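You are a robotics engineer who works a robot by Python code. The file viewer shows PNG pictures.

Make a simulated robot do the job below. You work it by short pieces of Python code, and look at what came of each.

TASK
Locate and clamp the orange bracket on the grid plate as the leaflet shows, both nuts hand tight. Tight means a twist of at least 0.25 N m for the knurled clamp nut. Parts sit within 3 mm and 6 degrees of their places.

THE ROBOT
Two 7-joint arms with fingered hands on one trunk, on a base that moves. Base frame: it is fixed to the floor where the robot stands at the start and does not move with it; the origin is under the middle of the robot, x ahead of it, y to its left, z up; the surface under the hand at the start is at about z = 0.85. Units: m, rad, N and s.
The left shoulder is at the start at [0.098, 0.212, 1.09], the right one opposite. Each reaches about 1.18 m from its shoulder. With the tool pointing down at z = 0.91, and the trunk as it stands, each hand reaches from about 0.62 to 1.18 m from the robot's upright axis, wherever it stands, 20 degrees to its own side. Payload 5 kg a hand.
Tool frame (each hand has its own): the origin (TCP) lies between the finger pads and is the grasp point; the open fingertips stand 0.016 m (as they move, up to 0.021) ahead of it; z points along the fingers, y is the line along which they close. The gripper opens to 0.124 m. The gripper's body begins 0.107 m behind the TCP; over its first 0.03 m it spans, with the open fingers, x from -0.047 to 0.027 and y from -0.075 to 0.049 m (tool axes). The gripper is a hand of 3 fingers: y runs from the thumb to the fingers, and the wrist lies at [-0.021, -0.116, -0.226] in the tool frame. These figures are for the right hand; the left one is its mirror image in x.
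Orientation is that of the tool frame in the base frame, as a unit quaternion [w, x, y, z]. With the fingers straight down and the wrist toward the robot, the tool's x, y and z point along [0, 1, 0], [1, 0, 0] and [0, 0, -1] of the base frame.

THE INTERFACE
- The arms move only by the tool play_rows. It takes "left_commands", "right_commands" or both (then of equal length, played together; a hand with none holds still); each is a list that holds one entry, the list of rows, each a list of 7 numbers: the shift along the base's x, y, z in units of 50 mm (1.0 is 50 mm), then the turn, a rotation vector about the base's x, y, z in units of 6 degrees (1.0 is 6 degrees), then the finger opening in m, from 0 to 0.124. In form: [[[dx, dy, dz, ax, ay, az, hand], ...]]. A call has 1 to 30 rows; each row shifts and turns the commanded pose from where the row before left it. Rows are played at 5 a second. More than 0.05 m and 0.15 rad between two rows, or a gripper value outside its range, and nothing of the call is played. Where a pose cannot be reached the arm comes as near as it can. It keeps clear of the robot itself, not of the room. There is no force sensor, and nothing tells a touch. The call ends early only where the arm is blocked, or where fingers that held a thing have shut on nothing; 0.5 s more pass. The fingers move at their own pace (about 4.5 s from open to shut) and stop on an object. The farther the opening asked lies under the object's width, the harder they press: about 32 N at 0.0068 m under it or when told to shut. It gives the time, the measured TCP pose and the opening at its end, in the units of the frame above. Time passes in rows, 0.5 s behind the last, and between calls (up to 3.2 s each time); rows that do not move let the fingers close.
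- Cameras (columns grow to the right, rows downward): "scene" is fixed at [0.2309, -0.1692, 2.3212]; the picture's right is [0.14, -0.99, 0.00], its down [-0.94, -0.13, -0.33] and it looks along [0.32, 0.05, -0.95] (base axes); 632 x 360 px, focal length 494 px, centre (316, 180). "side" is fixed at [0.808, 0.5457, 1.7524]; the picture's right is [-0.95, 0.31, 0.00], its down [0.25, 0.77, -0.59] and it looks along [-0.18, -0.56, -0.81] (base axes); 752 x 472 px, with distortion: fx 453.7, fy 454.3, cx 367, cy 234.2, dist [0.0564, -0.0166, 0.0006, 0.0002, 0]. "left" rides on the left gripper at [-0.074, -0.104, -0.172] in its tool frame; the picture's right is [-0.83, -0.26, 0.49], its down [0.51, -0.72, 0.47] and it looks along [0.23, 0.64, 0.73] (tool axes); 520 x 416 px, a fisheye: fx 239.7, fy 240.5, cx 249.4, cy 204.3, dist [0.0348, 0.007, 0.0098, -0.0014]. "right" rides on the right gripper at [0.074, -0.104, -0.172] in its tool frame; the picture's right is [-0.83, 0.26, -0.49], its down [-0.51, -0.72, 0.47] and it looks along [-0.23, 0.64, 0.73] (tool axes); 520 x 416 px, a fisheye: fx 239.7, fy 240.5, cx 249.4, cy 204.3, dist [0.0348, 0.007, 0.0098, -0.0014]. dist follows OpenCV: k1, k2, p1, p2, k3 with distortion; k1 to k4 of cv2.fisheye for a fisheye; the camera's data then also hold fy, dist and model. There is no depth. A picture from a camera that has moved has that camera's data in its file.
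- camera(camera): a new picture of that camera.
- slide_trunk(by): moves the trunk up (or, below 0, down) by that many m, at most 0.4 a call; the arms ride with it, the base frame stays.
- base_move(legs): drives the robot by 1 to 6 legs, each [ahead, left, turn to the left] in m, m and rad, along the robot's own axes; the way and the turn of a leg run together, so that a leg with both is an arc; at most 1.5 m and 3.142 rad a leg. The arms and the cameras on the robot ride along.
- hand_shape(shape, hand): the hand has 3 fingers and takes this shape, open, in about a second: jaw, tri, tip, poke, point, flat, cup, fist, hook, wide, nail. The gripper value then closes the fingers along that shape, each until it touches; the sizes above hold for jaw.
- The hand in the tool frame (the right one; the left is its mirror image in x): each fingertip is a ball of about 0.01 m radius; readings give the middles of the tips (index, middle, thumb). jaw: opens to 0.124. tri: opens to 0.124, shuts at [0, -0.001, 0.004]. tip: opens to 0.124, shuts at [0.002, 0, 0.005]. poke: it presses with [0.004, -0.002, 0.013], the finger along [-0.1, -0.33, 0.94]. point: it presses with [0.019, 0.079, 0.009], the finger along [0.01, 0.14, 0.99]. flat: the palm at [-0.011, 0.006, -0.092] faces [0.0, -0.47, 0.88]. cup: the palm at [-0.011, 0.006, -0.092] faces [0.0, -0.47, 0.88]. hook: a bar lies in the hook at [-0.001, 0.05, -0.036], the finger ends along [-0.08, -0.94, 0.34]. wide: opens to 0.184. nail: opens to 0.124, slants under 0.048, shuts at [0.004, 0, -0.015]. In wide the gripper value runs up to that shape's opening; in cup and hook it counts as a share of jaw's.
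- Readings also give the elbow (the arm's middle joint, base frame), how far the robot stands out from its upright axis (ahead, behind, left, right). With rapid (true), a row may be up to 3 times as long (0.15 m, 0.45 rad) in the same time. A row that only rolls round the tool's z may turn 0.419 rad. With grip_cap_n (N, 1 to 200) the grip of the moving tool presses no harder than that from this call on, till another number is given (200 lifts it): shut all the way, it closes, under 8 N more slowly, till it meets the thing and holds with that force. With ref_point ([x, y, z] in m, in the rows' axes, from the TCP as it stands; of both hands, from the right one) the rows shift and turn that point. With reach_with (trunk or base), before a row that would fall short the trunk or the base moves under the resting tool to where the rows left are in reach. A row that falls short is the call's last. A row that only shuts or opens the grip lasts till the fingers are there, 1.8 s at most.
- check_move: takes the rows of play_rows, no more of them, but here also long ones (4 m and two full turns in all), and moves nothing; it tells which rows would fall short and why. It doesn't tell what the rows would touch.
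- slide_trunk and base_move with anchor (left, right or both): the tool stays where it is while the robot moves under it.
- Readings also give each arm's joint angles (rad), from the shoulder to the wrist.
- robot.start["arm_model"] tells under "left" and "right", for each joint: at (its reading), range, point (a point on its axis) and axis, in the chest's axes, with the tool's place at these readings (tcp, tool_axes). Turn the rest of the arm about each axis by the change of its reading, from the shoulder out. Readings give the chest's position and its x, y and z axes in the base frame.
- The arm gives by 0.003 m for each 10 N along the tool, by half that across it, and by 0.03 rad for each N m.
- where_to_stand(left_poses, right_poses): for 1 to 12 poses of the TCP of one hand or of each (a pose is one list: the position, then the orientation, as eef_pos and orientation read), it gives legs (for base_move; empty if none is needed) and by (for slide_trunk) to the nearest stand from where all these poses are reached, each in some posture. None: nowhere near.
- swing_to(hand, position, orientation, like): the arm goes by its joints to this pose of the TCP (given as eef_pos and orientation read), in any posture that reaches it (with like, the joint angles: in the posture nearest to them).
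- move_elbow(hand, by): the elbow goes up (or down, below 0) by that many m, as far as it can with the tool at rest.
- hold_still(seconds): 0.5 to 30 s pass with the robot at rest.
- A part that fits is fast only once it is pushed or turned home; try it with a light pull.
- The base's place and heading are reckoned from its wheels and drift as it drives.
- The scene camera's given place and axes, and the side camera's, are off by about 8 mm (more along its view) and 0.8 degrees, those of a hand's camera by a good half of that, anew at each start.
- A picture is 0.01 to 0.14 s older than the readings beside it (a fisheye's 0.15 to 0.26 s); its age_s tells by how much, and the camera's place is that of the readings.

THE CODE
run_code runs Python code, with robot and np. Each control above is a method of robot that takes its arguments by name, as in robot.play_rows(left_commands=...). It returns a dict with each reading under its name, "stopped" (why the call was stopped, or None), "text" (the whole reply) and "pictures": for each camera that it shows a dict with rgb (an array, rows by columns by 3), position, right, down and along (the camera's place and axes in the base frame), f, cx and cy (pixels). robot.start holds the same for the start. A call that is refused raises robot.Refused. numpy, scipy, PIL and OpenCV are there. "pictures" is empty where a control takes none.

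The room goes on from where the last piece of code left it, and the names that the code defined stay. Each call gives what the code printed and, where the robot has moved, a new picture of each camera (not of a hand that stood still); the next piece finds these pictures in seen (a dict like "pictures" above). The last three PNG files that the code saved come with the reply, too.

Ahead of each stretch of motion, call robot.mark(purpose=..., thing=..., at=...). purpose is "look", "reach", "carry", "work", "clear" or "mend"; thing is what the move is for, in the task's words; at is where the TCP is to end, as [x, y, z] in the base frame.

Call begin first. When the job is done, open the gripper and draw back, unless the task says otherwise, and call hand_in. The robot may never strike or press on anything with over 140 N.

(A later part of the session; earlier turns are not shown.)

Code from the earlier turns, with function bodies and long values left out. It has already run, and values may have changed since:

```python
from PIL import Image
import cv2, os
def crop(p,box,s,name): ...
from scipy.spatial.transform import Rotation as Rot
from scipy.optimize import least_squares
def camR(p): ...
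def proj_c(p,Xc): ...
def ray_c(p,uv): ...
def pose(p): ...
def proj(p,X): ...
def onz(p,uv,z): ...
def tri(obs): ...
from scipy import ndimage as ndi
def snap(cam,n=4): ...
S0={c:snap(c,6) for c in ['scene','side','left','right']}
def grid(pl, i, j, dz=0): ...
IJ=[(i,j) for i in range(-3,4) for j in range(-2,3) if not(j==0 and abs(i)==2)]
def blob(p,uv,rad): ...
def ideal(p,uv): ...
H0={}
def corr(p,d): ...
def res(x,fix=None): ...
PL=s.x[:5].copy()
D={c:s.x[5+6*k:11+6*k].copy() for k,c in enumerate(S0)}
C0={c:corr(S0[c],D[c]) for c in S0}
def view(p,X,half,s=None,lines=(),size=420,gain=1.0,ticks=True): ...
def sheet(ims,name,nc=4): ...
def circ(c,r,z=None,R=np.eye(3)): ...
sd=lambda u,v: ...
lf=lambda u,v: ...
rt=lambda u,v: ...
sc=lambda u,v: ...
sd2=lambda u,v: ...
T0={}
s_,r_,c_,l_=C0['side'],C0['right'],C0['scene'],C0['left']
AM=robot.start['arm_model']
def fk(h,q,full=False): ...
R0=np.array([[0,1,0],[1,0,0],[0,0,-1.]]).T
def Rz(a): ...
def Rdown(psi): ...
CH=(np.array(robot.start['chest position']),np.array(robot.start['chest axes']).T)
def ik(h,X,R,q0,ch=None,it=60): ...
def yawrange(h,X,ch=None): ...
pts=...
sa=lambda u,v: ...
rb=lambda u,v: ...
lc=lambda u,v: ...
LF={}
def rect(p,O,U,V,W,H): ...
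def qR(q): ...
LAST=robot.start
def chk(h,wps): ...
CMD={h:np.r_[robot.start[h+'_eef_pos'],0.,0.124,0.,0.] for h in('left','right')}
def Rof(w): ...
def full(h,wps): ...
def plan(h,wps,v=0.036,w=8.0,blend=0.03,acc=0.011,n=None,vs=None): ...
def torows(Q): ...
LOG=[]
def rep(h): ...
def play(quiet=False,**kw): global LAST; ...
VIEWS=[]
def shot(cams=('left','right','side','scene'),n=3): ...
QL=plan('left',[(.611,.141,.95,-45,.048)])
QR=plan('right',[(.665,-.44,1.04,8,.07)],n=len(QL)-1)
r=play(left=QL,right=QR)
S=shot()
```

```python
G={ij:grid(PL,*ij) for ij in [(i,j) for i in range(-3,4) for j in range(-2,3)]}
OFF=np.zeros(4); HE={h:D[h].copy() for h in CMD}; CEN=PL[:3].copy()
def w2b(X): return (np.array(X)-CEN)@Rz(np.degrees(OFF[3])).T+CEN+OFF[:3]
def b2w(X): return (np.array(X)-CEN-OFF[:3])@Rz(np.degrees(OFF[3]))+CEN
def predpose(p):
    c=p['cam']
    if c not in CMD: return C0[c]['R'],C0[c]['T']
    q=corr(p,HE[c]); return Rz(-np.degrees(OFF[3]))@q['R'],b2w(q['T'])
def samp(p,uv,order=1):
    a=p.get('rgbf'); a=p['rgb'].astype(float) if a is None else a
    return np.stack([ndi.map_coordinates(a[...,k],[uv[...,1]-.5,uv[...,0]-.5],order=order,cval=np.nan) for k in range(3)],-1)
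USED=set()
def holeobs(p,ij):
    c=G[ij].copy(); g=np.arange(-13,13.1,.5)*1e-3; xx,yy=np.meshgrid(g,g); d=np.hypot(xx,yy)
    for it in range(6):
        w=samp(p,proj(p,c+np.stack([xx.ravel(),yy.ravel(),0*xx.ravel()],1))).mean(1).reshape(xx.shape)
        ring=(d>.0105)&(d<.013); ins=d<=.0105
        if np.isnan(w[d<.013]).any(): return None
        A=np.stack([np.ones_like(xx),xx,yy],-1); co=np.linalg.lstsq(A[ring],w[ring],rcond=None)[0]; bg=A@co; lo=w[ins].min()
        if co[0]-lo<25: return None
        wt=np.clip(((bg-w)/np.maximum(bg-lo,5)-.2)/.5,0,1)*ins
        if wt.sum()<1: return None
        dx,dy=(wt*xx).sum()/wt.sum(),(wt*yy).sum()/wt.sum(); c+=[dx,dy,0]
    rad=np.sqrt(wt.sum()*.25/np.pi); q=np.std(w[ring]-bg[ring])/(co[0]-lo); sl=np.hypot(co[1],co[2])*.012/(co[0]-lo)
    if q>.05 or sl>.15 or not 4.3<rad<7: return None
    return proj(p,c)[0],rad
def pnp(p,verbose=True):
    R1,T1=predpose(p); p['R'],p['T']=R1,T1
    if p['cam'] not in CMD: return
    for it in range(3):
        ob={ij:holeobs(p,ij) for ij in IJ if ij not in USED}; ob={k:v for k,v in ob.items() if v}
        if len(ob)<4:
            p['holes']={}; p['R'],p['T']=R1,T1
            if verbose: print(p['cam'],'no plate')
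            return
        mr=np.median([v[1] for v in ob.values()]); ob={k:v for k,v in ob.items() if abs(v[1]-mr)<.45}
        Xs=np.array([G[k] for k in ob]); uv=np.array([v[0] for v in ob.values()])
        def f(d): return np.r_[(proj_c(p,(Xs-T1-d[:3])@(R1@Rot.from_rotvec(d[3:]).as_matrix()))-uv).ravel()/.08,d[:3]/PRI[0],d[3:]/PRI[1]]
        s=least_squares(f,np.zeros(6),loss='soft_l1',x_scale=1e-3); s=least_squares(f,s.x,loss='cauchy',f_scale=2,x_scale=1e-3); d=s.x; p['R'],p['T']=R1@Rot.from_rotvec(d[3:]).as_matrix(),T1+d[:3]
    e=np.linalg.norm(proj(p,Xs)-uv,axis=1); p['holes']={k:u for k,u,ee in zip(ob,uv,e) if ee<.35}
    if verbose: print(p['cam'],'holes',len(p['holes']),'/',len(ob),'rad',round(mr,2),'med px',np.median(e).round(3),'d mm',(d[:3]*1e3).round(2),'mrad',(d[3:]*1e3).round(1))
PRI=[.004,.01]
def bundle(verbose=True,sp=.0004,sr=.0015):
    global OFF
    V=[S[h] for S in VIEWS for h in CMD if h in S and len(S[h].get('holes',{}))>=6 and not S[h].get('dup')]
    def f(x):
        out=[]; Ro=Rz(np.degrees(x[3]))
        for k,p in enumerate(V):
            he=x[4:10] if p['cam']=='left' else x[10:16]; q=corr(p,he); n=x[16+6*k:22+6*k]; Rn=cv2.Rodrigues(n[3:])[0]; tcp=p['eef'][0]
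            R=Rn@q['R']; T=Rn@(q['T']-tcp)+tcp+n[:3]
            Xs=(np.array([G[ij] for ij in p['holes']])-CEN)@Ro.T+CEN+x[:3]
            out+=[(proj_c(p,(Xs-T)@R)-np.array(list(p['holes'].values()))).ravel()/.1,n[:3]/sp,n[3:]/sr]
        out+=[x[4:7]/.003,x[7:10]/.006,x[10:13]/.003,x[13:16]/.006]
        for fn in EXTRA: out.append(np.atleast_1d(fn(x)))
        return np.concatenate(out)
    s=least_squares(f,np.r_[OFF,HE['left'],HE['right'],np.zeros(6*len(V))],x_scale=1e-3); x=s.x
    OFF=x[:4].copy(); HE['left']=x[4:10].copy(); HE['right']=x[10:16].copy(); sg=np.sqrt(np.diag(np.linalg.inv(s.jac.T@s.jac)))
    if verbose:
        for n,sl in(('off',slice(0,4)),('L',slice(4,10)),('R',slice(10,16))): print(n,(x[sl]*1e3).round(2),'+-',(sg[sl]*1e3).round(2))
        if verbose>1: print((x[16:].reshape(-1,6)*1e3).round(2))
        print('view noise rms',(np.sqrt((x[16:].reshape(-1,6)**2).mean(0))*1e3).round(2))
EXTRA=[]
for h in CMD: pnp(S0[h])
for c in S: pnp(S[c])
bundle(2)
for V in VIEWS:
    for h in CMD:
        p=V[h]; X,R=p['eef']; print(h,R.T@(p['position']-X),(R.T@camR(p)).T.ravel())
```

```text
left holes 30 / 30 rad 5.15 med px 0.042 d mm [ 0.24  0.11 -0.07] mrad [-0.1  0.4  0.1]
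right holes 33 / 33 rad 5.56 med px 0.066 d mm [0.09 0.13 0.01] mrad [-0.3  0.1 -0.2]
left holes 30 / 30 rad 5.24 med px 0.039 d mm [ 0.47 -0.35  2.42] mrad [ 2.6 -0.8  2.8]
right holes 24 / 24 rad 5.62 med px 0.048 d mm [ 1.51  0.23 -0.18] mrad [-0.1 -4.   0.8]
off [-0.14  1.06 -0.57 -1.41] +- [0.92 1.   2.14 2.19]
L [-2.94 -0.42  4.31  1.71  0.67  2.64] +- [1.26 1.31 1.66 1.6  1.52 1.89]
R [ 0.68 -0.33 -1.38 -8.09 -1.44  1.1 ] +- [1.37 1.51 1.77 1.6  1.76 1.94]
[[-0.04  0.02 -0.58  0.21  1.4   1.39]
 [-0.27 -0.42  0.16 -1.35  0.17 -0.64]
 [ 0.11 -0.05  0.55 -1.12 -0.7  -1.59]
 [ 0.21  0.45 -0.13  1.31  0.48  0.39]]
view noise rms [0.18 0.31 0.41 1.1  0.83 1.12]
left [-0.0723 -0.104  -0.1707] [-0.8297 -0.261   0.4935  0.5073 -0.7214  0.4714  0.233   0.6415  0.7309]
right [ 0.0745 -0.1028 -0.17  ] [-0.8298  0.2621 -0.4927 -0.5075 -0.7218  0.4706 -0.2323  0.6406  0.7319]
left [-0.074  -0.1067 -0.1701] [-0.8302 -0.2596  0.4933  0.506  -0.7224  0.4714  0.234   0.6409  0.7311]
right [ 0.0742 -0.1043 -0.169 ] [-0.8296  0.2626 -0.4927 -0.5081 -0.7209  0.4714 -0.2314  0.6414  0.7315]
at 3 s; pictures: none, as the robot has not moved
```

```python
def cyl_edges(p,c,r,h,R=np.eye(3),top=True,bottom=True,side=True,n=40):
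    # c: centre of top face ; returns points and tangents
    c=np.array(c); T=R.T@(pose(p)[1]-c); a0=np.arctan2(T[1],T[0]); d=np.hypot(T[0],T[1]); da=np.arccos(min(1,r/max(d,1e-6)))
    Pn=[];Tn=[]
    if top:
        t=a0+np.linspace(0,2*np.pi,n,endpoint=False); Pn.append(np.c_[r*np.cos(t),r*np.sin(t),0*t]); Tn.append(np.c_[-np.sin(t),np.cos(t),0*t])
    if bottom:
        t=a0+np.linspace(-da,da,n//2)*.9; Pn.append(np.c_[r*np.cos(t),r*np.sin(t),0*t-h]); Tn.append(np.c_[-np.sin(t),np.cos(t),0*t])
    if side:
        for sg in(-1,1):
            z=-h*np.linspace(.2,.8,5); t=a0+sg*da+0*z; Pn.append(np.c_[r*np.cos(t),r*np.sin(t),z]); Tn.append(np.tile([0,0,sg*1.],(5,1)))
    return c+np.vstack(Pn)@R.T,np.vstack(Tn)@R.T
def cat(*E): return np.vstack([e[0] for e in E]),np.vstack([e[1] for e in E])
def findedges(p,X,Tg,rng,thr=8):
    uv=proj(p,X); t=proj(p,X+Tg*1e-4)-uv; t/=np.linalg.norm(t,axis=1,keepdims=True)+1e-12; nr=np.c_[t[:,1],-t[:,0]]
    ss=np.arange(-rng-.6,rng+.61,.1); pr=np.mean([samp(p,uv[:,None]+nr[:,None]*ss[None,:,None]+o*t[:,None]) for o in(-.5,0,.5)],0)
    bad=np.isnan(pr).any((1,2)); pr=np.nan_to_num(pr)
    g=np.linalg.norm(ndi.gaussian_filter1d(pr,4,axis=1,order=1,mode='nearest'),axis=2)*10
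    pk=(g>=np.roll(g,1,1))&(g>=np.roll(g,-1,1))&(np.abs(ss)<=rng)&(g>thr); sc=np.where(pk,np.sqrt(g)*np.exp(-.5*(ss/(rng*.8))**2),0); k=sc.argmax(1); ok=(sc.max(1)>0)&~bad
    e=uv+nr*ss[k][:,None]
    for poly in p.get('mask',[]): ok&=np.array([cv2.pointPolygonTest(np.array(poly,np.float32),tuple(map(float,q)),False)<0 for q in uv])
    return e,nr,ok
def efit(model,x0,sig,ps,rngs=(2.5,1.8,1.2,1.0,.8),verbose=True,prior=None):
    x=np.array(x0,float); xp=np.array(x0 if prior is None else prior,float); sig=np.array(sig,float)
    for rng in rngs:
        ob=[findedges(p,*model(p,x),rng) for p in ps]
        def f(y): return np.concatenate([(((proj(p,model(p,y)[0])-e)*nr).sum(1)[ok])/(.25 if p['cam'] in CMD else .35) for p,(e,nr,ok) in zip(ps,ob)]+[np.repeat((y-xp)/sig/5,25)])
        s=least_squares(f,x,loss='cauchy',x_scale=np.minimum(sig,np.maximum(sig*.1,1e-4))); x=s.x
    for p,(e,nr,ok) in zip(ps,ob):
        X=model(p,x)[0]; r_=np.abs(((proj(p,X)-e)*nr).sum(1)); p['fit']=(X,ok&(r_<.5))
    if verbose: print('fit',(x*1e3).round(2),'+-',(np.sqrt(np.diag(np.linalg.pinv(s.jac.T@s.jac)))*1e3).round(2),[f"{p['fit'][1].sum()}/{len(p['fit'][1])}" for p in ps])
    return x
def fview(p,size=400,gain=1.3,pad=1.5):
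    X,ok=p['fit']; uv=proj(p,X); c=(uv.max(0)+uv.min(0))/2; half=int(max(8,np.ptp(uv,axis=0).max()/2*pad+2))
    return view(p,c,half,lines=[(x[None],(0,255,0) if o else (255,0,255)) for x,o in zip(X,ok)],size=size,gain=gain)
mcyl=lambda p,x:cyl_edges(p,x[:3],x[3],x[4])
ps=[S['left'],S0['left'],C0['side'],C0['scene']]; ims=[]; OBJ={}
for n,x0 in {'button':[*T0['button'],.013,.013],'pinR':[*T0['pinR'][:2],.880,.013,.013],'pinL':[*T0['pinL'][:2],.880,.013,.013],'blueR':[*T0['blueR'],.011,.031],'blueL':[*T0['blueL'],.011,.031]}.items():
    print(n); OBJ[n]=efit(mcyl,x0,[.003]*5,ps,rngs=(1.5,1.2,1,.8)); ims+=[fview(p,330) for p in ps]
sheet(ims,'a.png')
print(efit(lambda p,x:cyl_edges(p,x[:3],x[3],0,bottom=False,side=False),[*T0['hole'],.0055],[.003]*4,ps))
def tool(p):
    # tool pose in the picture-world from the camera's fitted pose
    h=p['cam']; Rn,Tn=NOM[h]; Rc=Rn@Rot.from_rotvec(HE[h][3:]).as_matrix(); Tc=Tn+Rn@HE[h][:3]
    R=p['R']@Rc.T; return p['T']-R@Tc,R
def setnom():
    global NOM
    NOM={}
    for h in CMD:
        V=[S[h] for S in VIEWS if h in S and not S[h].get('dup')]
        NOM[h]=(Rot.from_matrix([p['eef'][1].T@camR(p) for p in V]).mean().as_matrix(),np.mean([p['eef'][1].T@(p['position']-p['eef'][0]) for p in V],0))
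setnom()
def ball(p,c,r=.01):
    d=c-pose(p)[1]; d/=np.linalg.norm(d); a=np.cross(d,[0,0,1.]); a/=np.linalg.norm(a); return circ(c,r,R=np.c_[a,np.cross(d,a),d])
def tipsw(p): X,R=tool(p); return X+p['tips']@R.T
print(tool(S['left'])[0],tipsw(S['left']))
sheet([view(S[c],tool(S[h])[0],hf,lines=[ball(S[c],t) for t in tipsw(S[h])],size=600,gain=1.4) for h,c,hf in(('left','left',70),('left','side',45),('right','right',80),('right','side',45))],'b.png',2)
```

```text
button
fit [612.45 143.16 880.58  12.89  11.96] +- [0.1  0.07 0.26 0.06 0.43] ['64/70', '58/70', '63/70', '60/70']
pinR
fit [613.43 197.99 880.29  12.41  14.18] +- [0.09 0.08 0.24 0.07 0.37] ['37/70', '60/70', '61/70', '64/70']
pinL
fit [615.19 308.1  880.55  12.59  14.23] +- [0.08 0.09 0.2  0.06 0.3 ] ['51/70', '52/70', '66/70', '67/70']
blueR
fit [672.78 142.15 898.6   10.44  31.46] +- [0.11 0.08 0.29 0.07 0.35] ['33/70', '68/70', '68/70', '66/70']
blueL
fit [675.25 307.08 898.19  10.35  31.4 ] +- [0.1  0.08 0.16 0.06 0.23] ['60/70', '63/70', '62/70', '68/70']
fit [614.25 253.05 866.79   5.8 ] +- [0.1  0.09 0.21 0.06] ['38/40', '40/40', '40/40', '37/40']
[0.6143 0.2531 0.8668 0.0058]
[0.6103 0.1403 0.9509] [[0.627  0.1131 0.9462]
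 [0.6449 0.1279 0.9462]
 [0.5865 0.1641 0.9478]]
at 3 s; pictures: a.png, b.png
```

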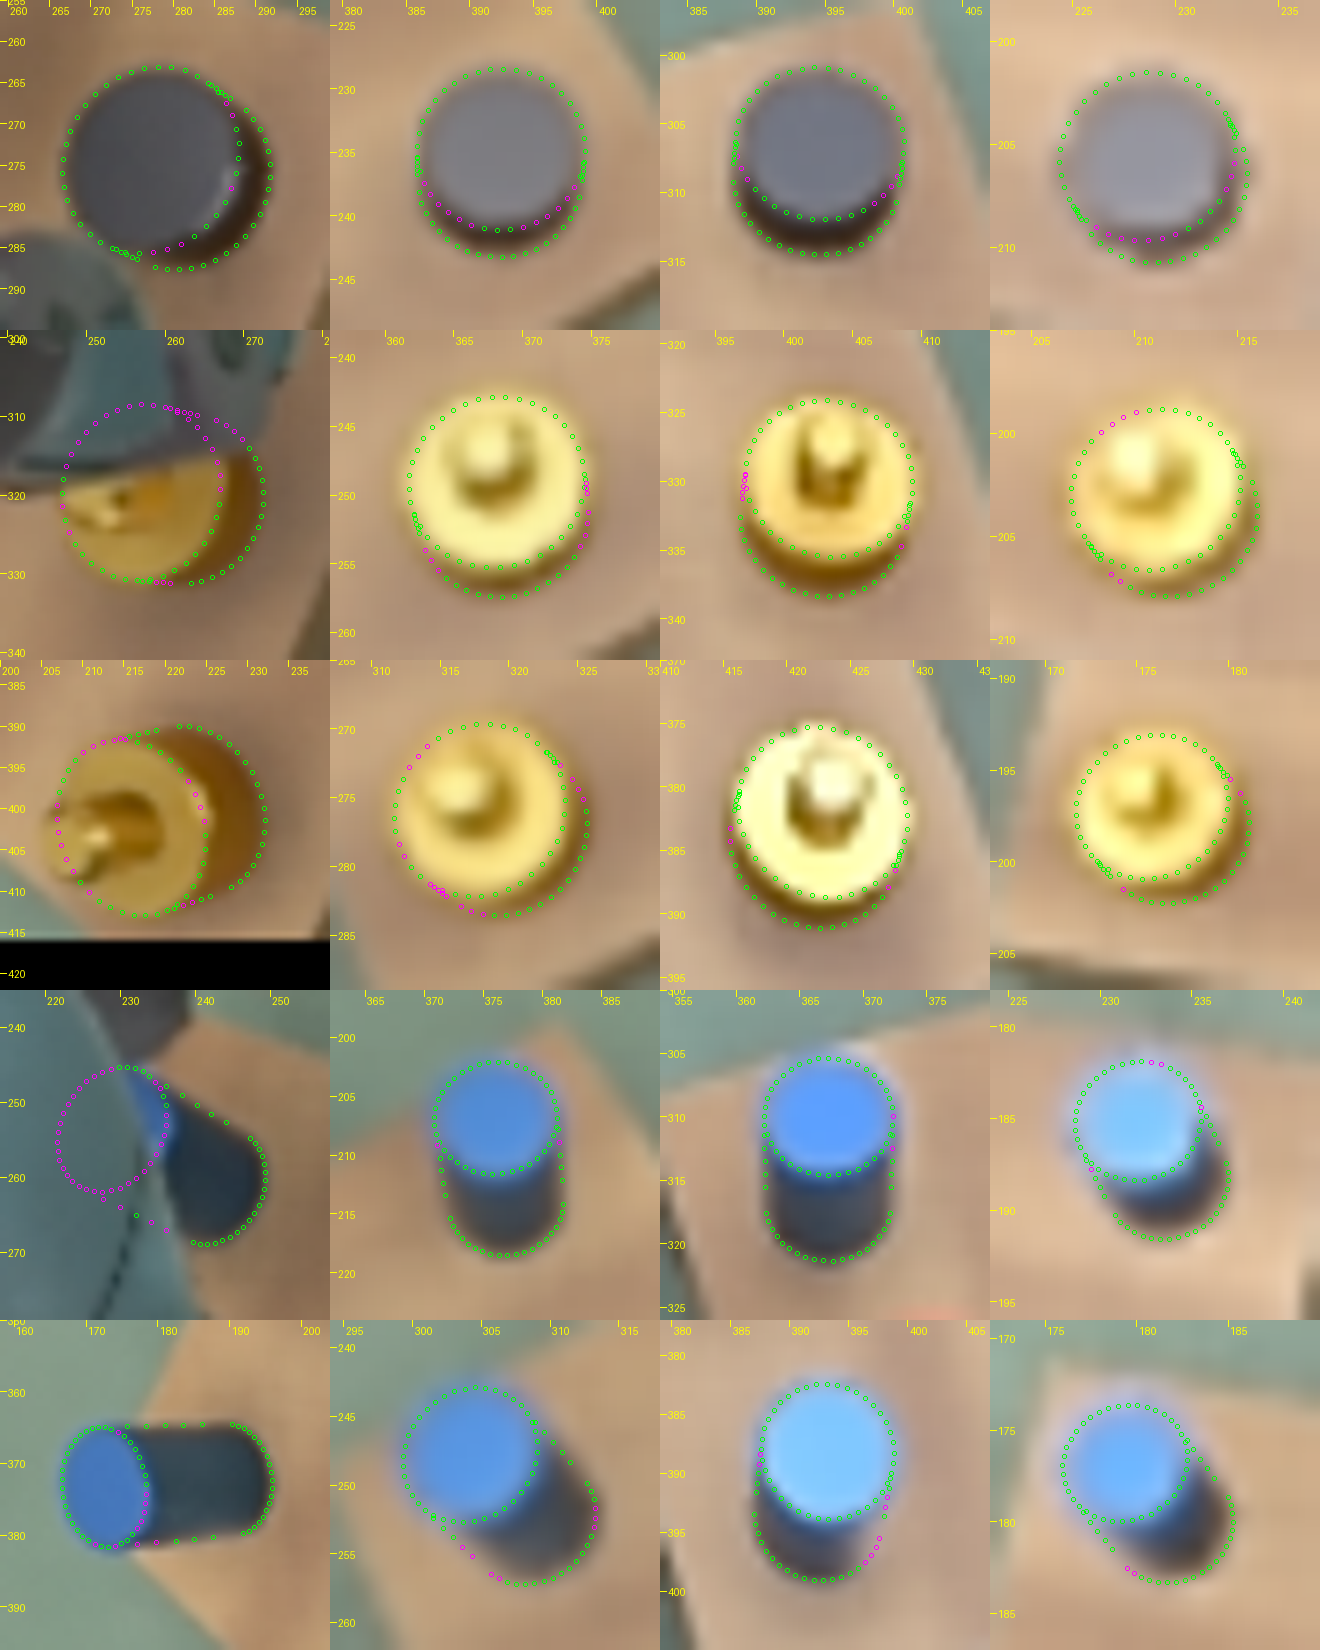

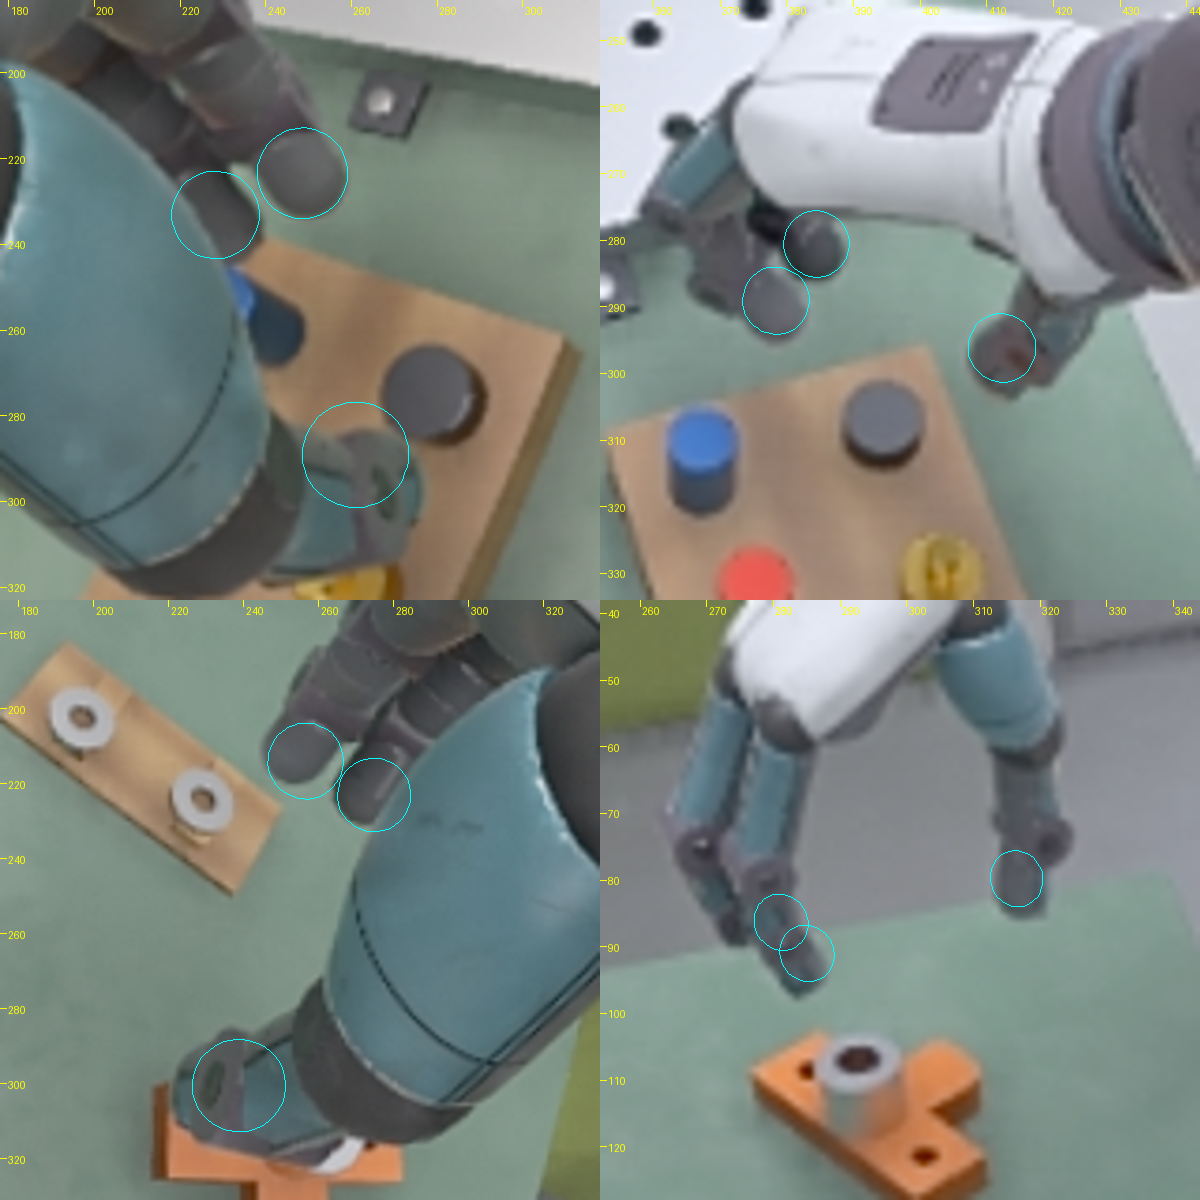

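```python
def look(cams=('left','right','side','scene'),hands=None,n=3):
    S=shot(cams,n)
    for c,p in S.items():
        if c in CMD:
            prev=[V[c] for V in VIEWS[:-1] if c in V][-1]
            p['dup']=np.allclose(prev['cmd'][[0,1,2,3]],p['cmd'][[0,1,2,3]],atol=.003)
        pnp(p,verbose=(hands is None or c in hands))
        if c in CMD and (hands is None or c in hands):
            X,R=tool(p); print('  tool W',X,'minus cmd mm',((w2b(X)-p['cmd'][:3])*1e3).round(2),'deg',np.degrees(Rot.from_matrix(Rz(np.degrees(OFF[3]))@R@Rof(p['cmd']).T).as_rotvec()).round(2))
    return S
for V in VIEWS:
    for h in CMD: print(h,(w2b(tool(V[h])[0])-V[h]['cmd'][:3])*1e3)
ZR=.8667
GO={'left':np.array([.004,.001,0]),'right':np.array([-.004,.001,0])}
tg=w2b(np.r_[OBJ['button'][:2],ZR+.0153]-Rdown(-45)@GO['left']); print(tg)
robot.mark(purpose='reach',thing='black rest button',at=list(map(float,tg)))
play(left=plan('left',[(*tg,-45,.042)],v=.02,acc=.006))
S=look(hands=['left'])
def tipview(S,h,name,extra=(),half=60):
    o='right' if h=='left' else 'left'
    sheet([view(S[c],tool(S[h])[0],hf,lines=[ball(S[c],t,.0095) for t in tipsw(S[h])]+list(extra),size=600,gain=1.4) for c,hf in((h,half),('side',30),(o,30),('scene',25)) if c in S],name,2)
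tipview(S,'left','a.png'); print(tipsw(S['left']))
```

```text
left [ 1.7335  1.1002 -1.8923]
right [-0.0003 -0.2389  0.6703]
left [-0.4585  0.4385  0.3527]
right [ 0.1603 -0.7767  0.2156]
[0.6091 0.1422 0.8814]
rows 7 t 4.7
left cmd [  0.6091   0.1422   0.8814 -45.       0.042    0.       0.    ] err mm [-0.1  0.2  4.8] deg [-0.02 -0.26  0.28] open 0.0427 
  tips [[-0.0074, 0.0302, 0.0049], [0.0153, 0.0311, 0.0054], [0.0004, -0.0323, 0.0029]] q [ 1.63  1.02 -0.86  2.29  1.26 -1.3   0.36] elbow [0.3374, 0.6066, 0.9622] chest [0.0803, 0.0002, 1.1028]
left holes 30 / 30 rad 5.24 med px 0.06 d mm [ 1.01  1.07 -0.16] mrad [-4.2  6.1  1. ]
  tool W [0.6093 0.1402 0.8869] minus cmd mm [ 0.37 -0.86  4.86] deg [0.02 0.08 0.17]
[[0.6255 0.1137 0.8819]
 [0.6421 0.1292 0.8814]
 [0.5866 0.1632 0.884 ]]
at 5 s; pictures: scene, left, side, a.png
```

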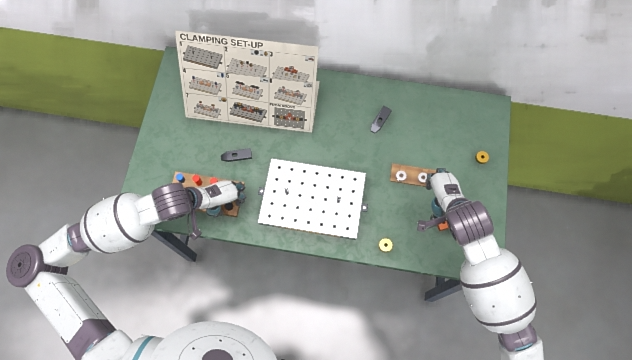

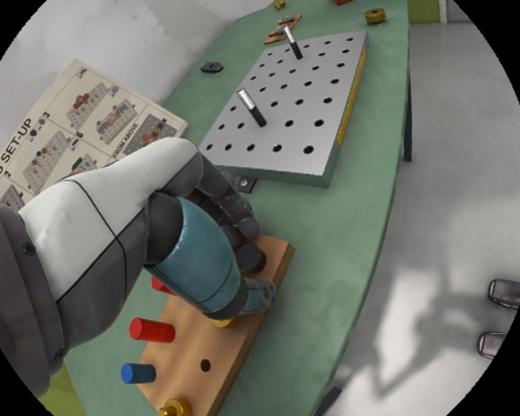

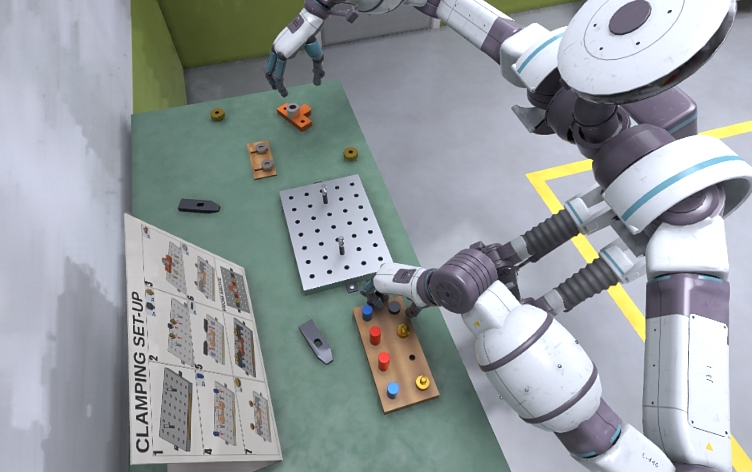

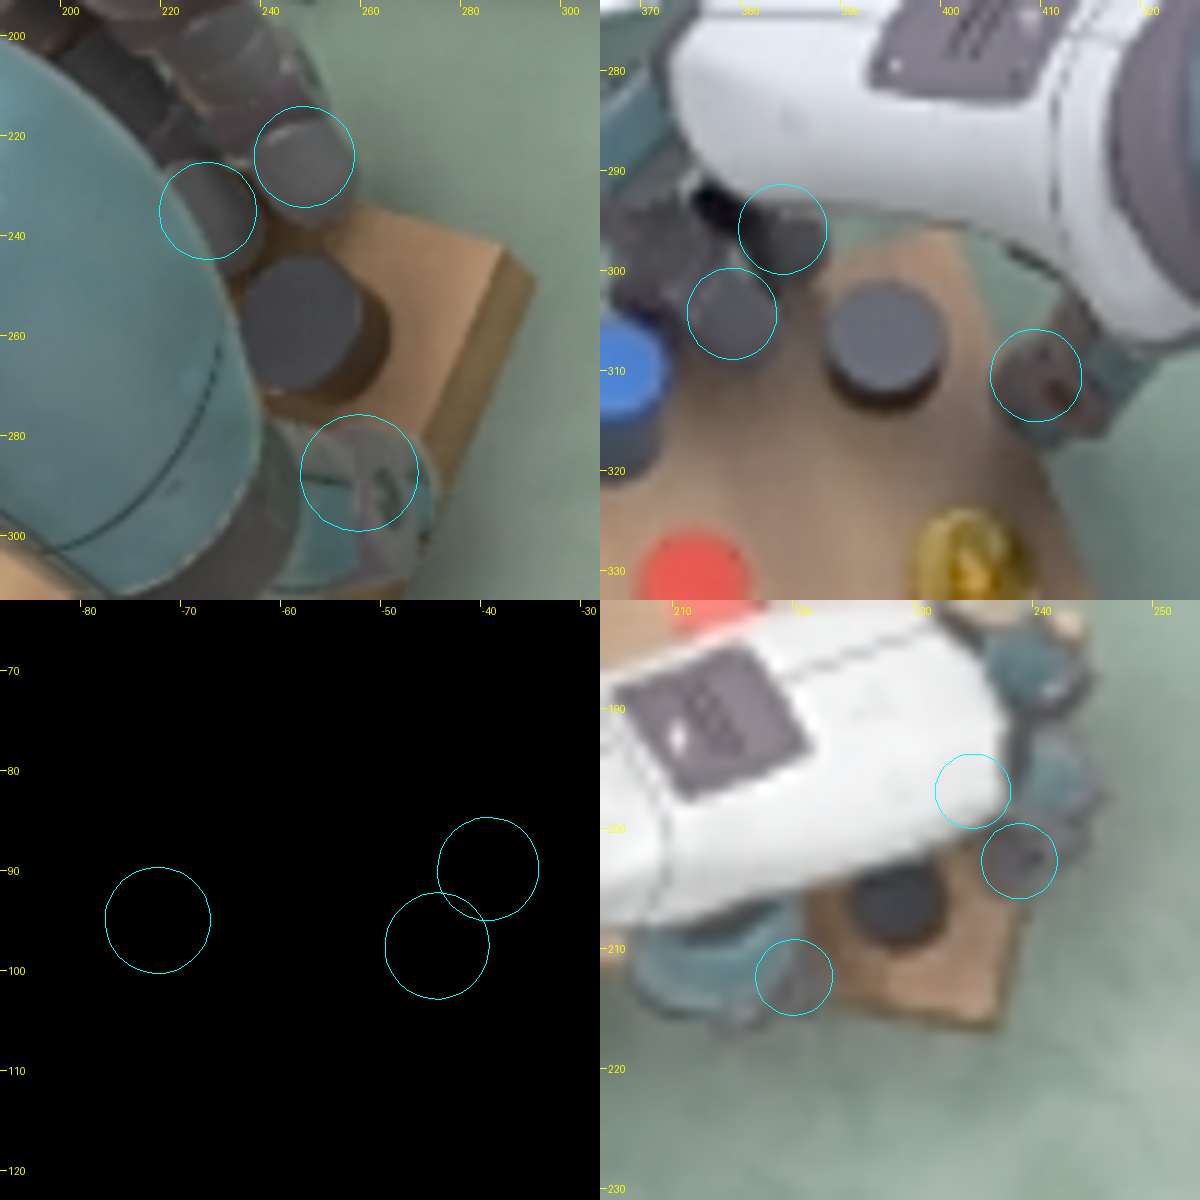

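```python
print(LAST['text'])
X=tool(S['left'])[0]
sheet([view(S['left'],X-[0,0,.01],50,size=750,gain=2),view(S['side'],X,32,size=750,gain=2),view(VIEWS[1]['left'],tool(VIEWS[1]['left'])[0]-[0,0,.01],50,size=750,gain=2),view(VIEWS[1]['side'],tool(VIEWS[1]['left'])[0],32,size=750,gain=2)],'a.png',2)
```

```text
t: 4.7
left_eef_pos: [0.609, 0.1424, 0.8862]
left_orientation: [0.001, 0.923, 0.385, 0.002]
left_opening: 0.0427
left_shape: jaw
left_fingertips: [[-0.0074, 0.0302, 0.0049], [0.0153, 0.0311, 0.0054], [0.0004, -0.0323, 0.0029]]
left_joint angles: [1.632, 1.025, -0.862, 2.293, 1.258, -1.302, 0.363]
left_elbow: [0.3374, 0.6066, 0.9622]
right_eef_pos: [0.6645, -0.4404, 1.0398]
right_orientation: [0.004, 0.658, 0.753, 0.001]
right_opening: 0.07
right_shape: jaw
right_fingertips: [[0.008, 0.0441, 0.0046], [-0.0146, 0.0451, 0.0048], [-0.0004, -0.046, 0.0037]]
right_joint angles: [1.909, 1.412, -0.852, 2.011, -1.709, 1.396, -2.698]
right_elbow: [0.2045, -0.6791, 1.087]
left joints allow a turn about the tool's z of: [3.491, -2.269]
trunk travel left (down, up): [-0.279, 0.284]
robot x, y, heading: [0.0008, 0.0025, 0.003]
stands out: [0.753, 0.297, 0.695, 0.764]
chest position: [0.0803, 0.0002, 1.1028]
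chest axes: [[0.8102, 0.0001, -0.5861], [0.0, 1.0, 0.0002], [0.5861, -0.0002, 0.8102]]
at 5 s; pictures: a.png
```

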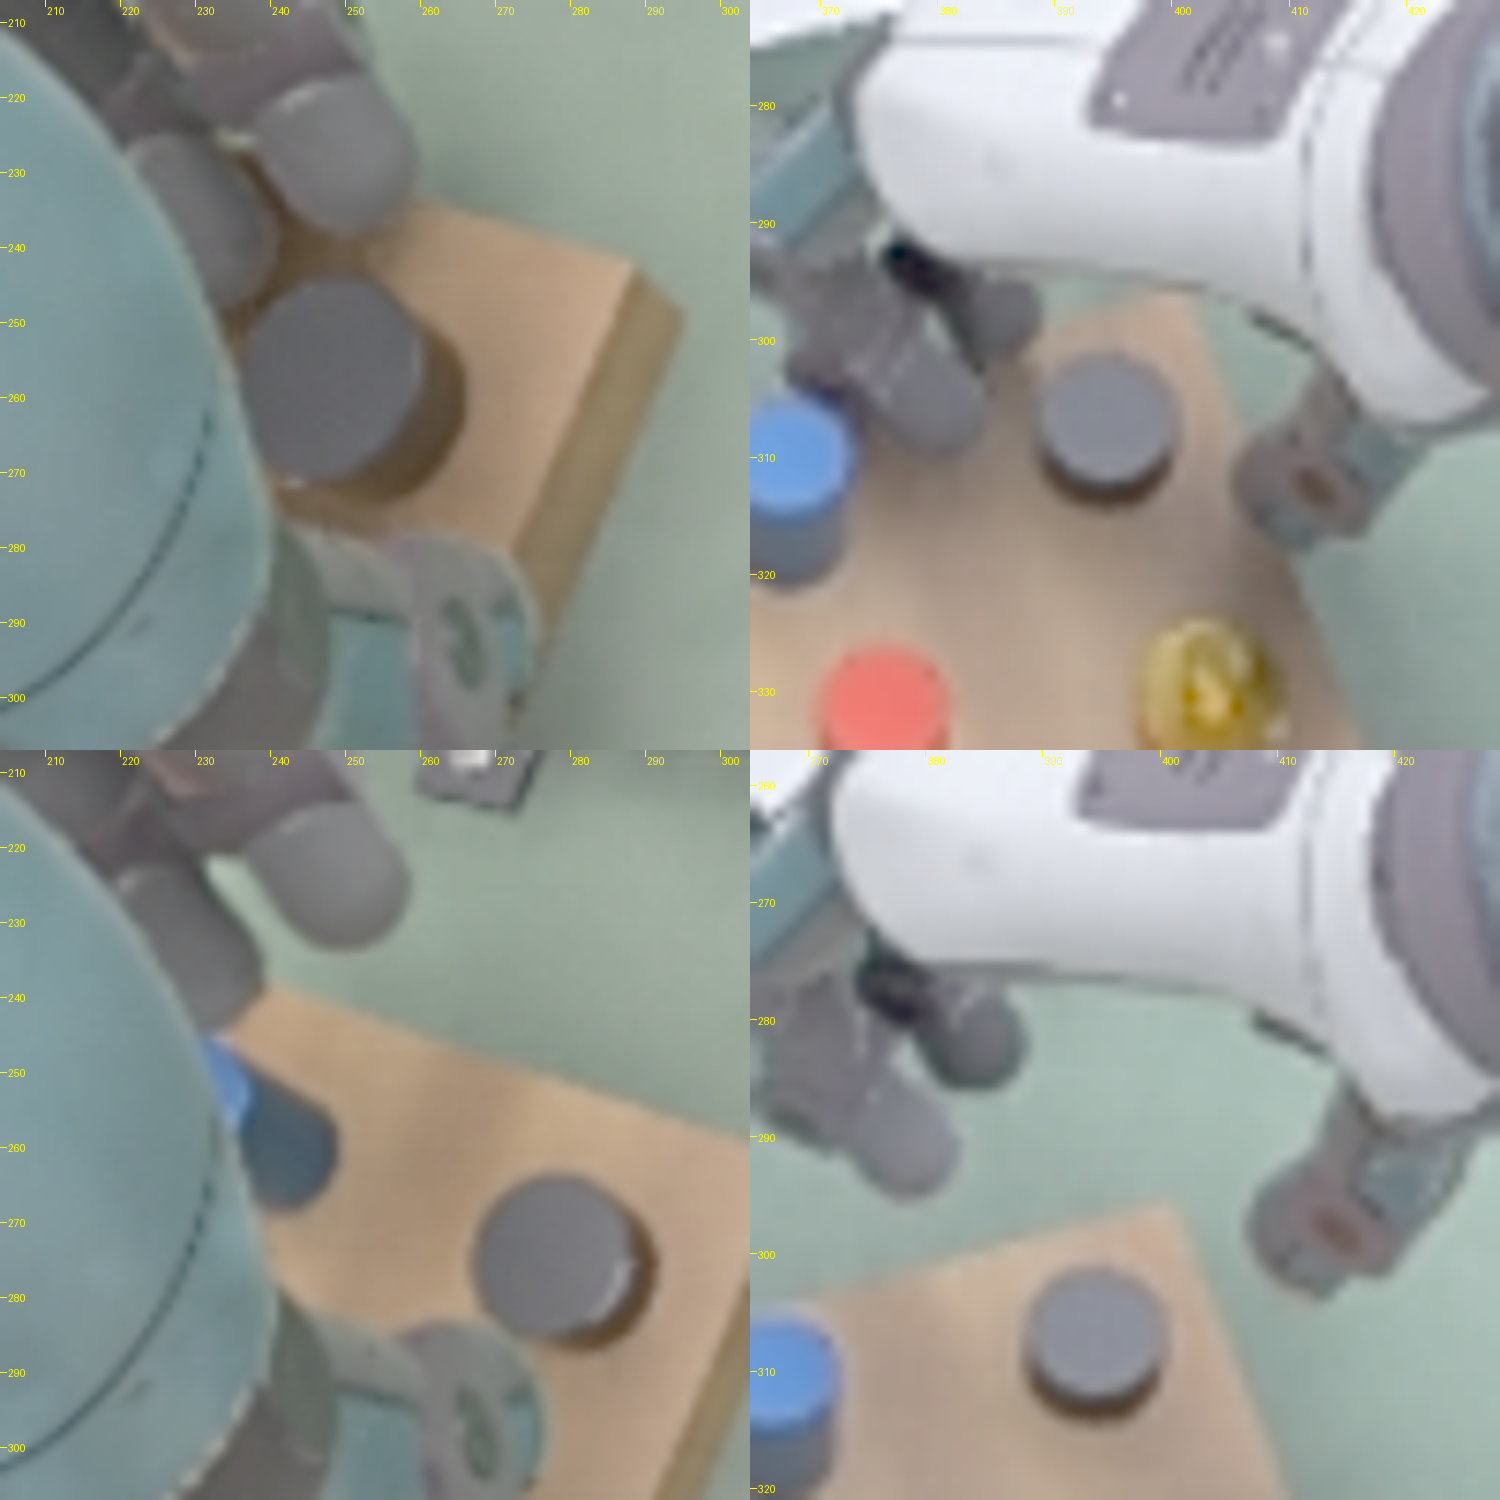

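```python
for V,pairs in ((S,[((250.5,229),(385.5,298)),((232,239),(380.3,306)),((266.5,293),(412,312.4))]),(VIEWS[1],[((249.5,224.5),(384,282.3)),((230.5,236),(378.3,291.3)),((268,298.5),(414.8,297.6))])):
    X,R=tool(V['left'])
    for a,b in pairs:
        Y,f=tri([(V['left'],a),(V['side'],b)]); print(Y,f.round(2),'tool',R.T@(Y-X))
def fkw(h,r):
    ch=(np.array(r['chest position']),np.array(r['chest axes']).T); x,R,pts,_=fk(h,r[h+'_joint angles'],True); return ch[0]+ch[1]@x,ch[1]@R,ch[0]+pts@ch[1].T
for V,r in zip(VIEWS,[robot.start]+[l[1] for l in LOG]):
    for h in CMD: 
        x,R,_=fkw(h,r); print(h,'fk-read',(x-r[h+'_eef_pos'])*1e3,'cam in fk tool',R.T@(V[h]['position']-x),V[h]['position'])
print(fkw('left',LAST)[2])
ps=[S['left'],S['side']]
print(efit(mcyl,OBJ['button'],[.003]*3+[1e-4,.003],ps,rngs=(1.5,1.2,1,.8))); ims=[fview(p) for p in ps]
print(efit(mcyl,OBJ['blueR'],[.003]*2+[1e-5]*3,ps[1:],rngs=(1.5,1.2,1,.8)))
print(efit(mcyl,OBJ['blueR'],[.003]*2+[1e-5]*3,[C0['side']],rngs=(1.5,1.2,1,.8)))
sheet(ims,'a.png')
```

```text
[0.624  0.1168 0.8785] [ 0.    0.13 -0.15 -0.26] tool [-0.0062  0.0269  0.0083]
[0.6405 0.1313 0.8776] [ 0.    0.06 -0.07 -0.12] tool [0.0157 0.0284 0.0092]
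[0.5822 0.1653 0.8779] [ 0.03  0.15 -0.27 -0.25] tool [-0.0012 -0.0369  0.009 ]
[0.6285 0.113  0.9421] [ 0.01  0.29 -0.3  -0.53] tool [-0.0066  0.0322  0.0086]
[0.6457 0.129  0.9405] [ 0.01  0.14 -0.16 -0.24] tool [0.0169 0.0331 0.0102]
[0.5802 0.1686 0.9427] [-0.13 -0.57  1.07  0.9 ] tool [-0.0012 -0.0413  0.0086]
left fk-read [-0.5925  0.5587 -0.1159] cam in fk tool [-0.0725 -0.1038 -0.1707] [0.4621 0.2432 1.3393]
right fk-read [ 0.392  -1.5871  1.054 ] cam in fk tool [ 0.0757 -0.1032 -0.1691] [ 0.5549 -0.1469  1.3215]
left fk-read [-1.3036 -0.005   1.1243] cam in fk tool [-0.0729 -0.1053 -0.1694] [0.4853 0.1627 1.1211]
right fk-read [-0.963  -0.3328 -0.8436] cam in fk tool [ 0.0741 -0.1037 -0.1696] [ 0.5514 -0.3813  1.2096]
left fk-read [ 0.3504  0.6165 -0.0709] cam in fk tool [-0.0749 -0.1029 -0.1717] [0.4824 0.1626 1.057 ]
right fk-read [-0.6133  0.1256  1.0862] cam in fk tool [ 0.0746 -0.1022 -0.172 ] [ 0.5517 -0.3798  1.2122]
[[0.0965 0.1281 1.0911]
 [0.0965 0.2119 1.0911]
 [0.1594 0.3346 1.0513]
 [0.3384 0.6067 0.9655]
 [0.4256 0.4987 1.0101]
 [0.5406 0.2402 1.1108]
 [0.5644 0.2168 1.0671]]
fit [612.38 143.35 881.37  12.81  12.95] +- [0.14 0.09 0.24 0.06 0.26] ['45/70', '64/70']
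[0.6124 0.1434 0.8814 0.0128 0.013 ]
fit [672.9  142.06 898.6   10.45  31.46] +- [0.16 0.2  0.01 0.01 0.01] ['68/70']
[0.6729 0.1421 0.8986 0.0104 0.0315]
fit [672.78 142.1  898.6   10.45  31.46] +- [0.16 0.2  0.01 0.01 0.01] ['69/70']
[0.6728 0.1421 0.8986 0.0104 0.0315]
at 5 s; pictures: a.png
```

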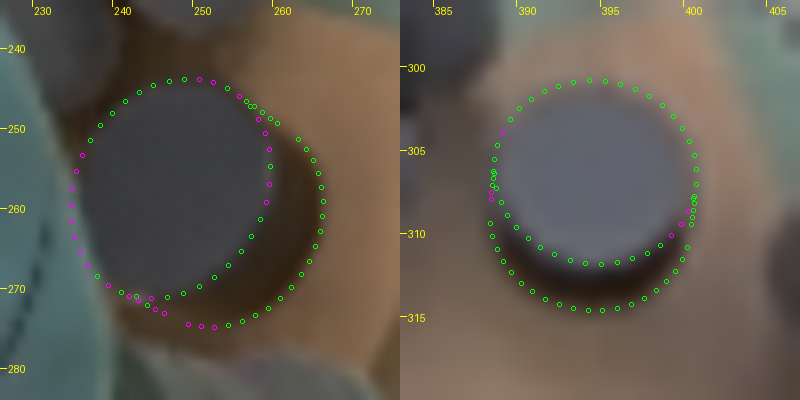

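```python
def steps(h,wps): return full(h,wps)
robot.mark(purpose='reach',thing='black rest button',at=[.6091,.1422,.8873])
play(left=steps('left',[(None,None,.8873,None,.039),(None,None,None,None,0.),(None,)*5]),grip_cap_n=12)
S=look(hands=['left','right'])
def zoom(S,h,name,dz=.01,half=45,gain=1.7,extra=[]):
    X=tool(S[h])[0]-[0,0,dz]; o='right' if h=='left' else 'left'
    sheet([view(S[c],X,hf,size=520,gain=gain if c!='scene' else 1.1,lines=extra) for c,hf in((h,half),('side',int(half*.6)),(o,int(half*.7)),('scene',int(half*.5))) if c in S and (c!=o or (np.abs(proj(S[c],X)[0]-[260,208])<[260,208]).all())],name,2)
zoom(S,'left','a.png')
ps=[S['left'],S['side']]
x=efit(mcyl,OBJ['button'],[.003]*3+[1e-4,.003],ps,rngs=(2,1.5,1.2,1,.8)); sheet([fview(p) for p in ps],'b.png')
X,R=tool(S['left']); print(R.T@(x[:3]-X))
```

```text
rows 3 t 5.7
left cmd [  0.6091   0.1422   0.8873 -45.       0.       0.       0.    ] err mm [0.8 0.6 0.6] deg [0.   0.   0.28] open 0.0304 
  tips [[-0.0083, 0.0222, 0.0033], [0.0157, 0.0235, 0.0032], [-0.0011, -0.0192, 0.0021]] q [ 1.64  1.02 -0.86  2.29  1.27 -1.31  0.36] elbow [0.3412, 0.6046, 0.9646] chest [0.0815, -0.0004, 1.102]
left holes 30 / 30 rad 5.27 med px 0.067 d mm [-0.22  0.75 -1.19] mrad [ 0.   0.7 -0.5]
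  tool W [0.6087 0.1413 0.8878] minus cmd mm [-0.25  0.25 -0.09] deg [0.07 0.17 0.2 ]
right holes 24 / 24 rad 5.64 med px 0.038 d mm [ 0.03  0.92 -0.71] mrad [ 1.6 -0.9  1.1]
  tool W [ 0.6655 -0.4415  1.0413] minus cmd mm [-0.13 -0.4   0.77] deg [ 0.01 -0.29 -0.27]
fit [613.29 142.81 879.94  12.71  12.28] +- [0.16 0.16 0.26 0.07 0.37] ['27/70', '57/70']
[0.0043 0.0022 0.0078]
at 6 s; pictures: scene, left, side, a.png, b.png
```

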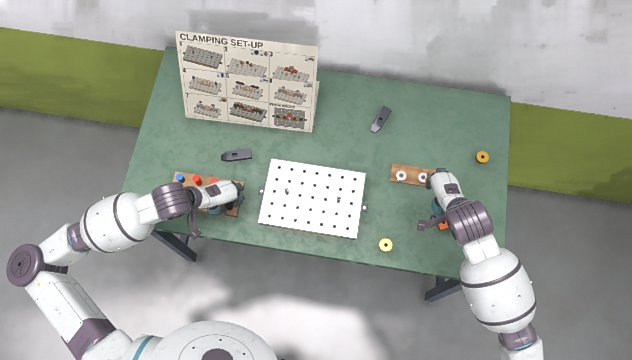

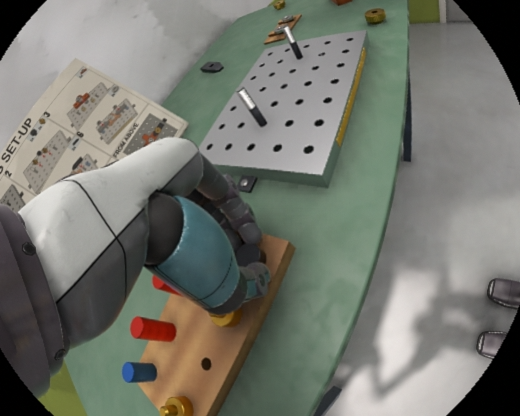

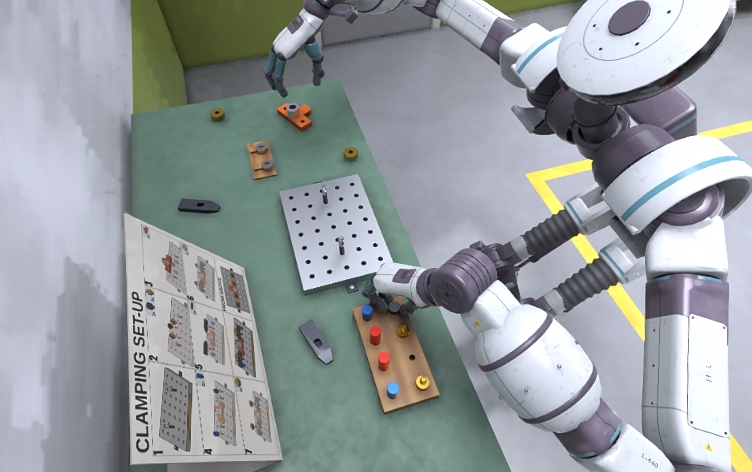

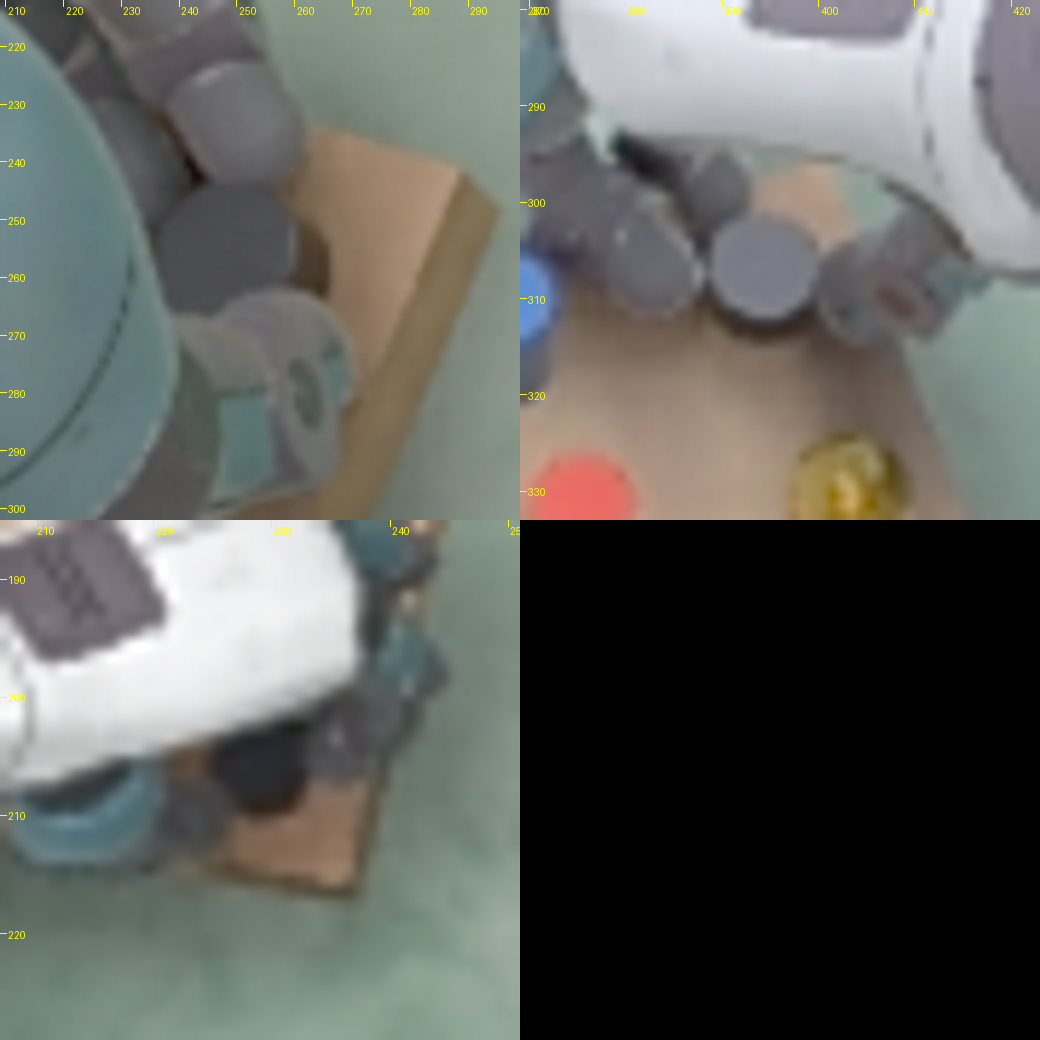

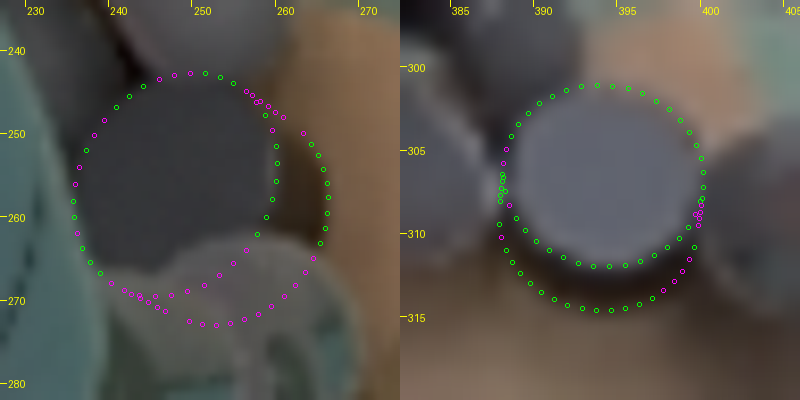

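```python
Sg=S
robot.mark(purpose='carry',thing='black rest button',at=[.716,-.108,.893])
play(left=plan('left',[(None,None,.925)],v=.009,acc=.004))
S=look(hands=['left'])
zoom(S,'left','a.png')
ps=[S['left'],S['side']]
X,R=tool(S['left']); xb=efit(mcyl,[*(X+R@[.0043,.0022,.0072]),.0128,.0135],[.002]*3+[1e-4,.0003],ps,rngs=(2,1.5,1.2,1,.8)); sheet([fview(p) for p in ps],'b.png')
print(R.T@(xb[:3]-X))
```

```text
STOPPED stopped in row 6 (left hand): the held thing left the tool; the commanded pose is now the measured one
t: 7.2
left_eef_pos: [0.6085, 0.1429, 0.9222]
left_orientation: [0.0, 0.923, 0.385, 0.0]
left_opening: 0.0085
left_shape: jaw
left_fingertips: [[-0.008, 0.0139, 0.0054], [0.0157, 0.0134, 0.0046], [0.0004, -0.0137, 0.0027]]
left_joint angles: [1.691, 1.005, -0.833, 2.285, 1.321, -1.368, 0.374]
left_elbow: [0.3543, 0.5999, 0.9771]
right_eef_pos: [0.6654, -0.4398, 1.0406]
right_orientation: [0.003, 0.658, 0.753, 0.0]
right_opening: 0.07
right_shape: jaw
right_fingertips: [[0.008, 0.0441, 0.0046], [-0.0146, 0.0451, 0.0048], [-0.0004, -0.046, 0.0037]]
right_joint angles: [1.909, 1.412, -0.852, 2.011, -1.71, 1.396, -2.698]
right_elbow: [0.2045, -0.6791, 1.087]
left joints allow a turn about the tool's z of: [3.491, -2.443]
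trunk travel left (down, up): [-0.28, 0.284]
robot x, y, heading: [0.0008, 0.0025, 0.003]
stands out: [0.754, 0.297, 0.691, 0.764]
chest position: [0.0815, -0.0004, 1.102]
chest axes: [[0.8096, 0.0, -0.5869], [0.0, 1.0, 0.0001], [0.5869, -0.0001, 0.8096]]
stopped in row 6 (left hand): the held thing left the tool; the commanded pose is now the measured one
rows 7 t 7.2
left cmd [  0.6091   0.1422   0.925  -45.       0.       0.       0.    ] err mm [-0.6  0.7 -2.8] deg [0.   0.   0.28] open 0.0085 
  tips [[-0.008, 0.0139, 0.0054], [0.0157, 0.0134, 0.0046], [0.0004, -0.0137, 0.0027]] q [ 1.69  1.   -0.83  2.28  1.32 -1.37  0.37] elbow [0.3543, 0.5999, 0.9771] chest [0.0815, -0.0004, 1.102]
left holes 30 / 30 rad 5.22 med px 0.064 d mm [-0.35  0.63 -0.37] mrad [-1.4 -0.7  2.4]
  tool W [0.6088 0.1404 0.9226] minus cmd mm [-0.16 -0.68 -2.96] deg [0.11 0.2  0.18]
fit [613.47 140.44 914.08  12.86  13.55] +- [0.46 0.18 0.68 0.09 0.26] ['15/70', '8/70']
[0.0034 0.0033 0.0085]
at 7 s; pictures: scene, left, side, a.png, b.png
```

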